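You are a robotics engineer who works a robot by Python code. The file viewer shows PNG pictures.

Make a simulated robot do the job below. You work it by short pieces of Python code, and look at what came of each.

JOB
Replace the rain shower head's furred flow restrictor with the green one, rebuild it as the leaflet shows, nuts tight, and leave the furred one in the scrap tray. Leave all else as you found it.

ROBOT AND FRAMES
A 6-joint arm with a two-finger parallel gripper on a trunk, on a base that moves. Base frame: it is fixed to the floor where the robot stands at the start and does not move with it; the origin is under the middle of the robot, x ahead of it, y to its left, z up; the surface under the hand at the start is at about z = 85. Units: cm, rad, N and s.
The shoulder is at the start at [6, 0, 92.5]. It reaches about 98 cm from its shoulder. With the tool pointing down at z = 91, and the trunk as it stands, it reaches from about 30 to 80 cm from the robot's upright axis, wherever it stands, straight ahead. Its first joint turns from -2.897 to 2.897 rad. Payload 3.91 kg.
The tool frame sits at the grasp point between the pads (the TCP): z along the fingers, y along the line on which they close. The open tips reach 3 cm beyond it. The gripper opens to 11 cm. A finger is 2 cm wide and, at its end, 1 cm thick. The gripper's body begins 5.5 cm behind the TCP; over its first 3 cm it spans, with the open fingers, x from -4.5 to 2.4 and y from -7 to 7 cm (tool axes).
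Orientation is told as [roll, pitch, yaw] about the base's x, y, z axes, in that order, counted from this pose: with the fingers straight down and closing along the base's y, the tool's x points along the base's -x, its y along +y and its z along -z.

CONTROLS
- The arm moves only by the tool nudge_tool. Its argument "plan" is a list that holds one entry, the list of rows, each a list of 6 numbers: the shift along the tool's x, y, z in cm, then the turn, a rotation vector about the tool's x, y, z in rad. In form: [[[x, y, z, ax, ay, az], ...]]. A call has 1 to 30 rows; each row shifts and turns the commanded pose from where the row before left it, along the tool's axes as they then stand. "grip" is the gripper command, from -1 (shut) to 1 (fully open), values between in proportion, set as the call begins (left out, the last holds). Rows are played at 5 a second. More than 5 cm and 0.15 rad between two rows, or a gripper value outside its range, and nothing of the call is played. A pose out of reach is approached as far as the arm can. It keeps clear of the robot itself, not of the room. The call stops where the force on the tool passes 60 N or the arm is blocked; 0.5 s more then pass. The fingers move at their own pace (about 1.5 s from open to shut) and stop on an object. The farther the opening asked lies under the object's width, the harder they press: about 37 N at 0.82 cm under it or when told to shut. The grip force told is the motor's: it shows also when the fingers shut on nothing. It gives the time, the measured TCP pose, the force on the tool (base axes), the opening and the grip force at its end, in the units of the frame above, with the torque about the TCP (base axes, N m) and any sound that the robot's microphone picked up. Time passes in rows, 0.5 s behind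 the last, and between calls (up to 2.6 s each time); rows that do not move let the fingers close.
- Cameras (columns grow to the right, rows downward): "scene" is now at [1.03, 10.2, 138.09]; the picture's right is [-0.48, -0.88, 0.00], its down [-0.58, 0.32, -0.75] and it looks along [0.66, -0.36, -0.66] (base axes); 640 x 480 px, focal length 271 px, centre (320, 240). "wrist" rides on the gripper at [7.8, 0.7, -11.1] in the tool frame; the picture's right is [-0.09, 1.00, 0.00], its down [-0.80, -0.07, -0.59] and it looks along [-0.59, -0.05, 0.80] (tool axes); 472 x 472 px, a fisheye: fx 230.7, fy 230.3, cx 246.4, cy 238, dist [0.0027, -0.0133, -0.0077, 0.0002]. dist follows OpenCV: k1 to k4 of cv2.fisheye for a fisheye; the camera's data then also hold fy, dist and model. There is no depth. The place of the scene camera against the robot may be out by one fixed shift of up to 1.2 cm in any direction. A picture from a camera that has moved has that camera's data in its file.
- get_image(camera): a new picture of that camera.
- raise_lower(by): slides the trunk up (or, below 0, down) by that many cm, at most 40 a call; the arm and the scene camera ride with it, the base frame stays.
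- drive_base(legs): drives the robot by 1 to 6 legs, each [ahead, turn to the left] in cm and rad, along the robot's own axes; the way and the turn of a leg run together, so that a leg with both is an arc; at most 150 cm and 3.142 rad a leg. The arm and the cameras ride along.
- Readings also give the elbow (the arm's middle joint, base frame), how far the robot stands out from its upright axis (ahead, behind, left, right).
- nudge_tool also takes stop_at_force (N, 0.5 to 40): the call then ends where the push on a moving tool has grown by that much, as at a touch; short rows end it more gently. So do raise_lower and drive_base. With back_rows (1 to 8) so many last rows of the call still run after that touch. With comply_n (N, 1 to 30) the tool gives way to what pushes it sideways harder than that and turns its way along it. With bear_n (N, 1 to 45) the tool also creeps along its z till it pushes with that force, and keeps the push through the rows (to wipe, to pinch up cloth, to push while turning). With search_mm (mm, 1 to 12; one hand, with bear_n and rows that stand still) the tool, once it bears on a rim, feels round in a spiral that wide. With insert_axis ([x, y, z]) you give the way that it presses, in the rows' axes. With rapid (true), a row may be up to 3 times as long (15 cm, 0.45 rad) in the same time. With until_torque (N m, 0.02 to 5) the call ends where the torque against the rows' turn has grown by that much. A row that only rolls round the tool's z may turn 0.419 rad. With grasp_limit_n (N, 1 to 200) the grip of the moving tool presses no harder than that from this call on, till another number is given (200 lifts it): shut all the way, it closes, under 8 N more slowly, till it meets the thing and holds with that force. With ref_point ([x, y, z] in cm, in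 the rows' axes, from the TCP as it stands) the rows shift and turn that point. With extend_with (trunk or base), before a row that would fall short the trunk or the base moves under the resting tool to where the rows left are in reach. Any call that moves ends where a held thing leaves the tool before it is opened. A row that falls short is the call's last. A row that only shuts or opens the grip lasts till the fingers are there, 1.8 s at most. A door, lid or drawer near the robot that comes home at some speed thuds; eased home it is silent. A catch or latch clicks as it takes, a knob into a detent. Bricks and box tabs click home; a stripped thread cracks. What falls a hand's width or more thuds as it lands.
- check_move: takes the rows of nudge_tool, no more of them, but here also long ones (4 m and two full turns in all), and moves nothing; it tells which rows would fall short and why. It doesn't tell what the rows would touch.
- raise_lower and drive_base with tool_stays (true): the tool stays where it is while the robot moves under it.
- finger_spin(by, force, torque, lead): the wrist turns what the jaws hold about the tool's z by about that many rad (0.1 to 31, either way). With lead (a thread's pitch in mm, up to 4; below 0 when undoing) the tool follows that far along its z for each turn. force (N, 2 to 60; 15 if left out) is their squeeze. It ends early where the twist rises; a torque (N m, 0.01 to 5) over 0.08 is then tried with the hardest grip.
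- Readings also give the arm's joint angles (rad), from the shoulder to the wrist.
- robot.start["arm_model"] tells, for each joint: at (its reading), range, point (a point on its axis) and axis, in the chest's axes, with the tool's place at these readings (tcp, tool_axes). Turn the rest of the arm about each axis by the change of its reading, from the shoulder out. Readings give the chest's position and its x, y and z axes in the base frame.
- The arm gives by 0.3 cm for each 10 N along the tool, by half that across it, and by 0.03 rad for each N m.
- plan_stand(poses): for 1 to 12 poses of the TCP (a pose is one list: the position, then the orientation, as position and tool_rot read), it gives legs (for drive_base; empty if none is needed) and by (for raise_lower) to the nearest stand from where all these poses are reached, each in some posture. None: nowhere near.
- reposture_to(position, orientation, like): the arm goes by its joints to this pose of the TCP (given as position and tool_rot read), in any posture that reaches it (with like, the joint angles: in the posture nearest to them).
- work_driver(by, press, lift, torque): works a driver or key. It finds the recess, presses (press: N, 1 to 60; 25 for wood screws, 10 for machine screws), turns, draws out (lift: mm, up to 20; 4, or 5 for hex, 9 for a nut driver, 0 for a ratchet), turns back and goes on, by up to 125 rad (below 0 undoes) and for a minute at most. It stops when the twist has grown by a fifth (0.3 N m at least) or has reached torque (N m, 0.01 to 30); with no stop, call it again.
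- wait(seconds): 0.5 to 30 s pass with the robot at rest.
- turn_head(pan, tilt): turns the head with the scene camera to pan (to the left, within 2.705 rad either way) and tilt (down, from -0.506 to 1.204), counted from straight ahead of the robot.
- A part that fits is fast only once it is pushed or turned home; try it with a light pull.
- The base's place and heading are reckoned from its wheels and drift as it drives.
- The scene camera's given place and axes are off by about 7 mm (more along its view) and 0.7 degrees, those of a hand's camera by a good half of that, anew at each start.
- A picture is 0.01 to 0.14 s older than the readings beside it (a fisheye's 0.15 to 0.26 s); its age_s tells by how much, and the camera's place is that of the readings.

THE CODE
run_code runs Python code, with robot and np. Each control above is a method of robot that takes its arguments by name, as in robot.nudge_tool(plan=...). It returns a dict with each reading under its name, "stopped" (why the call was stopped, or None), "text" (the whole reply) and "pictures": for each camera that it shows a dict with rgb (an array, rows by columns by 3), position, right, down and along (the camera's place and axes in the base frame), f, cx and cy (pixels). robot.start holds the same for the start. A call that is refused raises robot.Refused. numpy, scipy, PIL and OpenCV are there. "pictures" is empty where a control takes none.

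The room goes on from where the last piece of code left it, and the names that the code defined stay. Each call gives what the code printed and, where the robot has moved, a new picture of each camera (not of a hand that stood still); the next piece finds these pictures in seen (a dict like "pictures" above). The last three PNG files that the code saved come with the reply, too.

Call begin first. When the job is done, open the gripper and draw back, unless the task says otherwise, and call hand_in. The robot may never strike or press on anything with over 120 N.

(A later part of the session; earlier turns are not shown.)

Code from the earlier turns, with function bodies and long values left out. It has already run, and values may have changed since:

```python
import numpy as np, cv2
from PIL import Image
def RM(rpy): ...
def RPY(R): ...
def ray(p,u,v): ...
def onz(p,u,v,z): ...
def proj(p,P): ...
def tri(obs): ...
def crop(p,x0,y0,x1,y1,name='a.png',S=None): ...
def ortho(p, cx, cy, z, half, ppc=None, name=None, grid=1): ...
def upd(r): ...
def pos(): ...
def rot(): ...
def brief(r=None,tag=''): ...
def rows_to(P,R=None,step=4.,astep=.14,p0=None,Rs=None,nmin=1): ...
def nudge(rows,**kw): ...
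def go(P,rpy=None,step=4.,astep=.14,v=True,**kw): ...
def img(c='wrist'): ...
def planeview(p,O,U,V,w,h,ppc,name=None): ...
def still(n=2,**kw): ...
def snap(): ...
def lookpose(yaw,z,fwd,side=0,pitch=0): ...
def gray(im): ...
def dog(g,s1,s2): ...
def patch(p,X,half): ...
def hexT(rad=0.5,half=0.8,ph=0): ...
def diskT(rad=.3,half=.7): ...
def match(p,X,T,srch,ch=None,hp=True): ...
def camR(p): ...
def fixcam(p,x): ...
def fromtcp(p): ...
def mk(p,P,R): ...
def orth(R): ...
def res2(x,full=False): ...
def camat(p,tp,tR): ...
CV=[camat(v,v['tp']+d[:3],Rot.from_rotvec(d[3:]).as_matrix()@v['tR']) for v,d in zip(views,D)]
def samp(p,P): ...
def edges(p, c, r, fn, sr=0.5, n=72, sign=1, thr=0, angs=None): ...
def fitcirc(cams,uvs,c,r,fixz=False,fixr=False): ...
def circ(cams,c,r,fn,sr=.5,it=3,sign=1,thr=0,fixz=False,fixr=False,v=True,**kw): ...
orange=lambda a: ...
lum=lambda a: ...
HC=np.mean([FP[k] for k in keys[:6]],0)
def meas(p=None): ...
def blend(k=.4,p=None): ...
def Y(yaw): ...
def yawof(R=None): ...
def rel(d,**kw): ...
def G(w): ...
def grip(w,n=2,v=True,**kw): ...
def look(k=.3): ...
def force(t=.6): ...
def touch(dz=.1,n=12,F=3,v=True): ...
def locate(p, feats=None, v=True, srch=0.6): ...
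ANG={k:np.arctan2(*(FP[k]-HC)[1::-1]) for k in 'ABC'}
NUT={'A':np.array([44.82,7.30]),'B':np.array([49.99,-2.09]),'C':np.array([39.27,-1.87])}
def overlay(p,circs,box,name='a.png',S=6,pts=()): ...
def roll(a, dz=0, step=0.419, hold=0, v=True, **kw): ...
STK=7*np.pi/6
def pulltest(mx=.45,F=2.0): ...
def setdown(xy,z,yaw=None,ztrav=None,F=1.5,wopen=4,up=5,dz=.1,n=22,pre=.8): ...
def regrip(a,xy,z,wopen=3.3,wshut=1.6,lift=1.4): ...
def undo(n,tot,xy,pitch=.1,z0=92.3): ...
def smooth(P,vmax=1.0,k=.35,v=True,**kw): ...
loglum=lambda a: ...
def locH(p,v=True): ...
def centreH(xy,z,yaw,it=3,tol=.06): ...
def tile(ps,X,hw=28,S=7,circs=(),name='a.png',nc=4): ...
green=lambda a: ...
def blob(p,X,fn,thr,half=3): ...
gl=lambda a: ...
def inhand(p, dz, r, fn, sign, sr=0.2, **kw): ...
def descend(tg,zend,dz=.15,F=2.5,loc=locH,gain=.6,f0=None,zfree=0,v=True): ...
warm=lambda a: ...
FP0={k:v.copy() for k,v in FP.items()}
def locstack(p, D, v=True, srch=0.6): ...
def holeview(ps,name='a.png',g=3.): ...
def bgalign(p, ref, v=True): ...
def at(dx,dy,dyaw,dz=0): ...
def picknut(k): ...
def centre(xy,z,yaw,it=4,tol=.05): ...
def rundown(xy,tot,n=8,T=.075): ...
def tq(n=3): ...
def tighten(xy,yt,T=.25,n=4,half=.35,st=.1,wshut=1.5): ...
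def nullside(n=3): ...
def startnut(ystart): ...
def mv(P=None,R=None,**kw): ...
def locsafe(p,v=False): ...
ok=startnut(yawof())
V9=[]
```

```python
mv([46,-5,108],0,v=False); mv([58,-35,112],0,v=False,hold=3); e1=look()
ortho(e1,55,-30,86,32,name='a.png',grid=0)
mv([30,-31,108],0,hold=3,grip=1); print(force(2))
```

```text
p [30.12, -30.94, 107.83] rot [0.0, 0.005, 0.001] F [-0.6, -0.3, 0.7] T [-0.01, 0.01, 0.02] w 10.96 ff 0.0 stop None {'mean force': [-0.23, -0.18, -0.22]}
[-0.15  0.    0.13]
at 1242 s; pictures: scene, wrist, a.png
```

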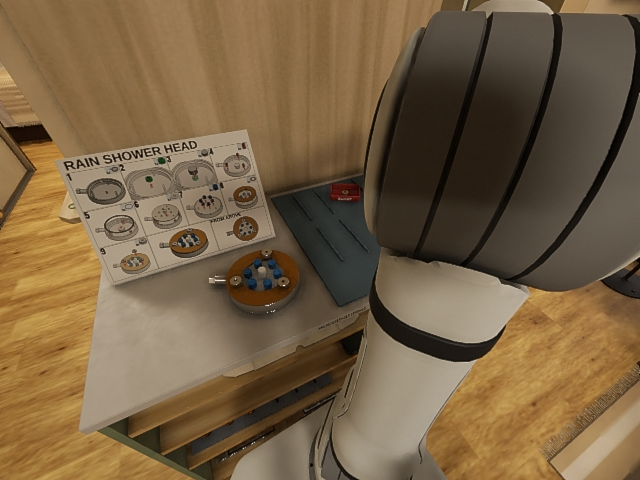

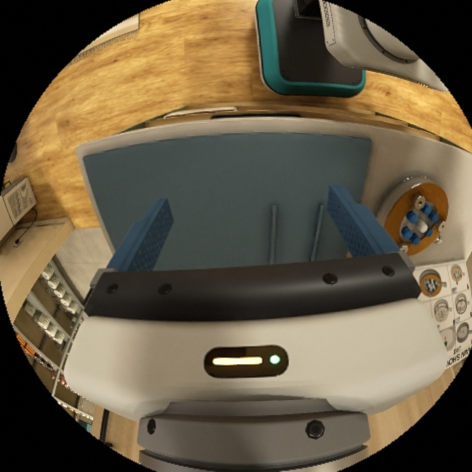

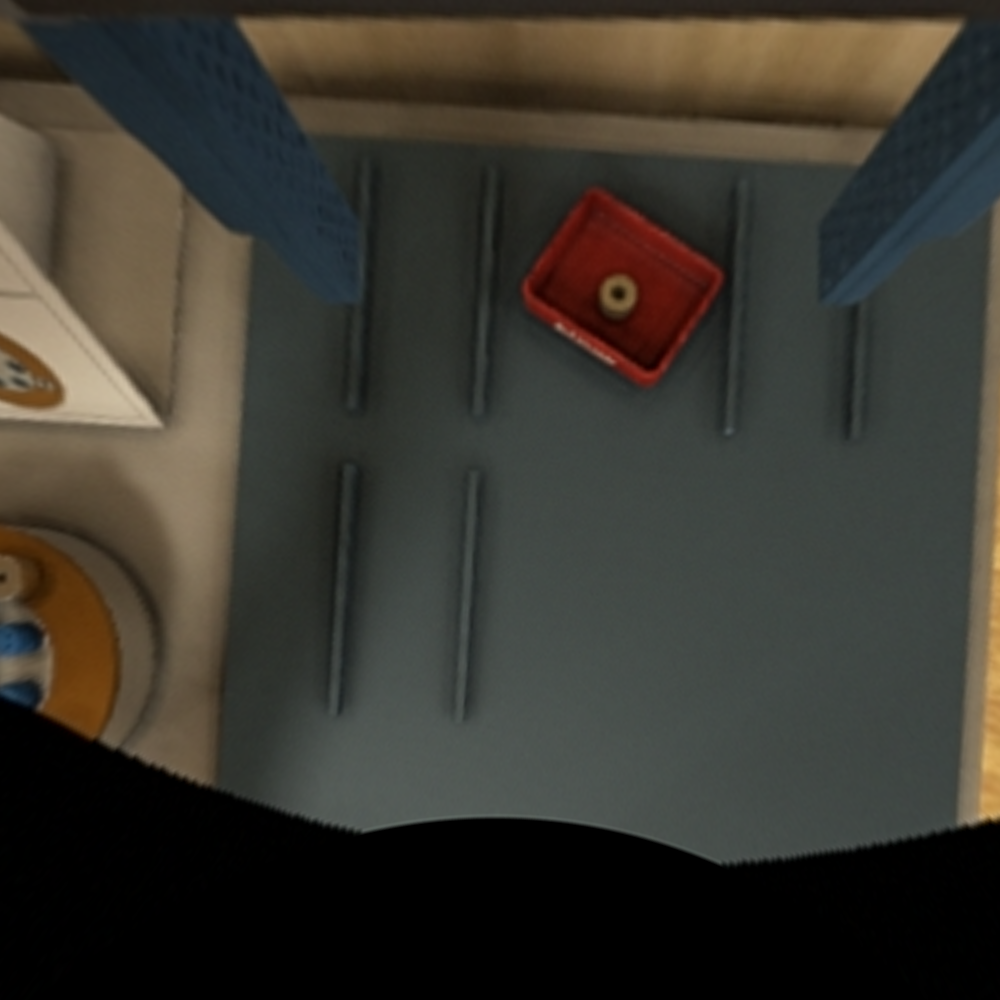

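Request:
hand_in()

```text
Handed in.
```

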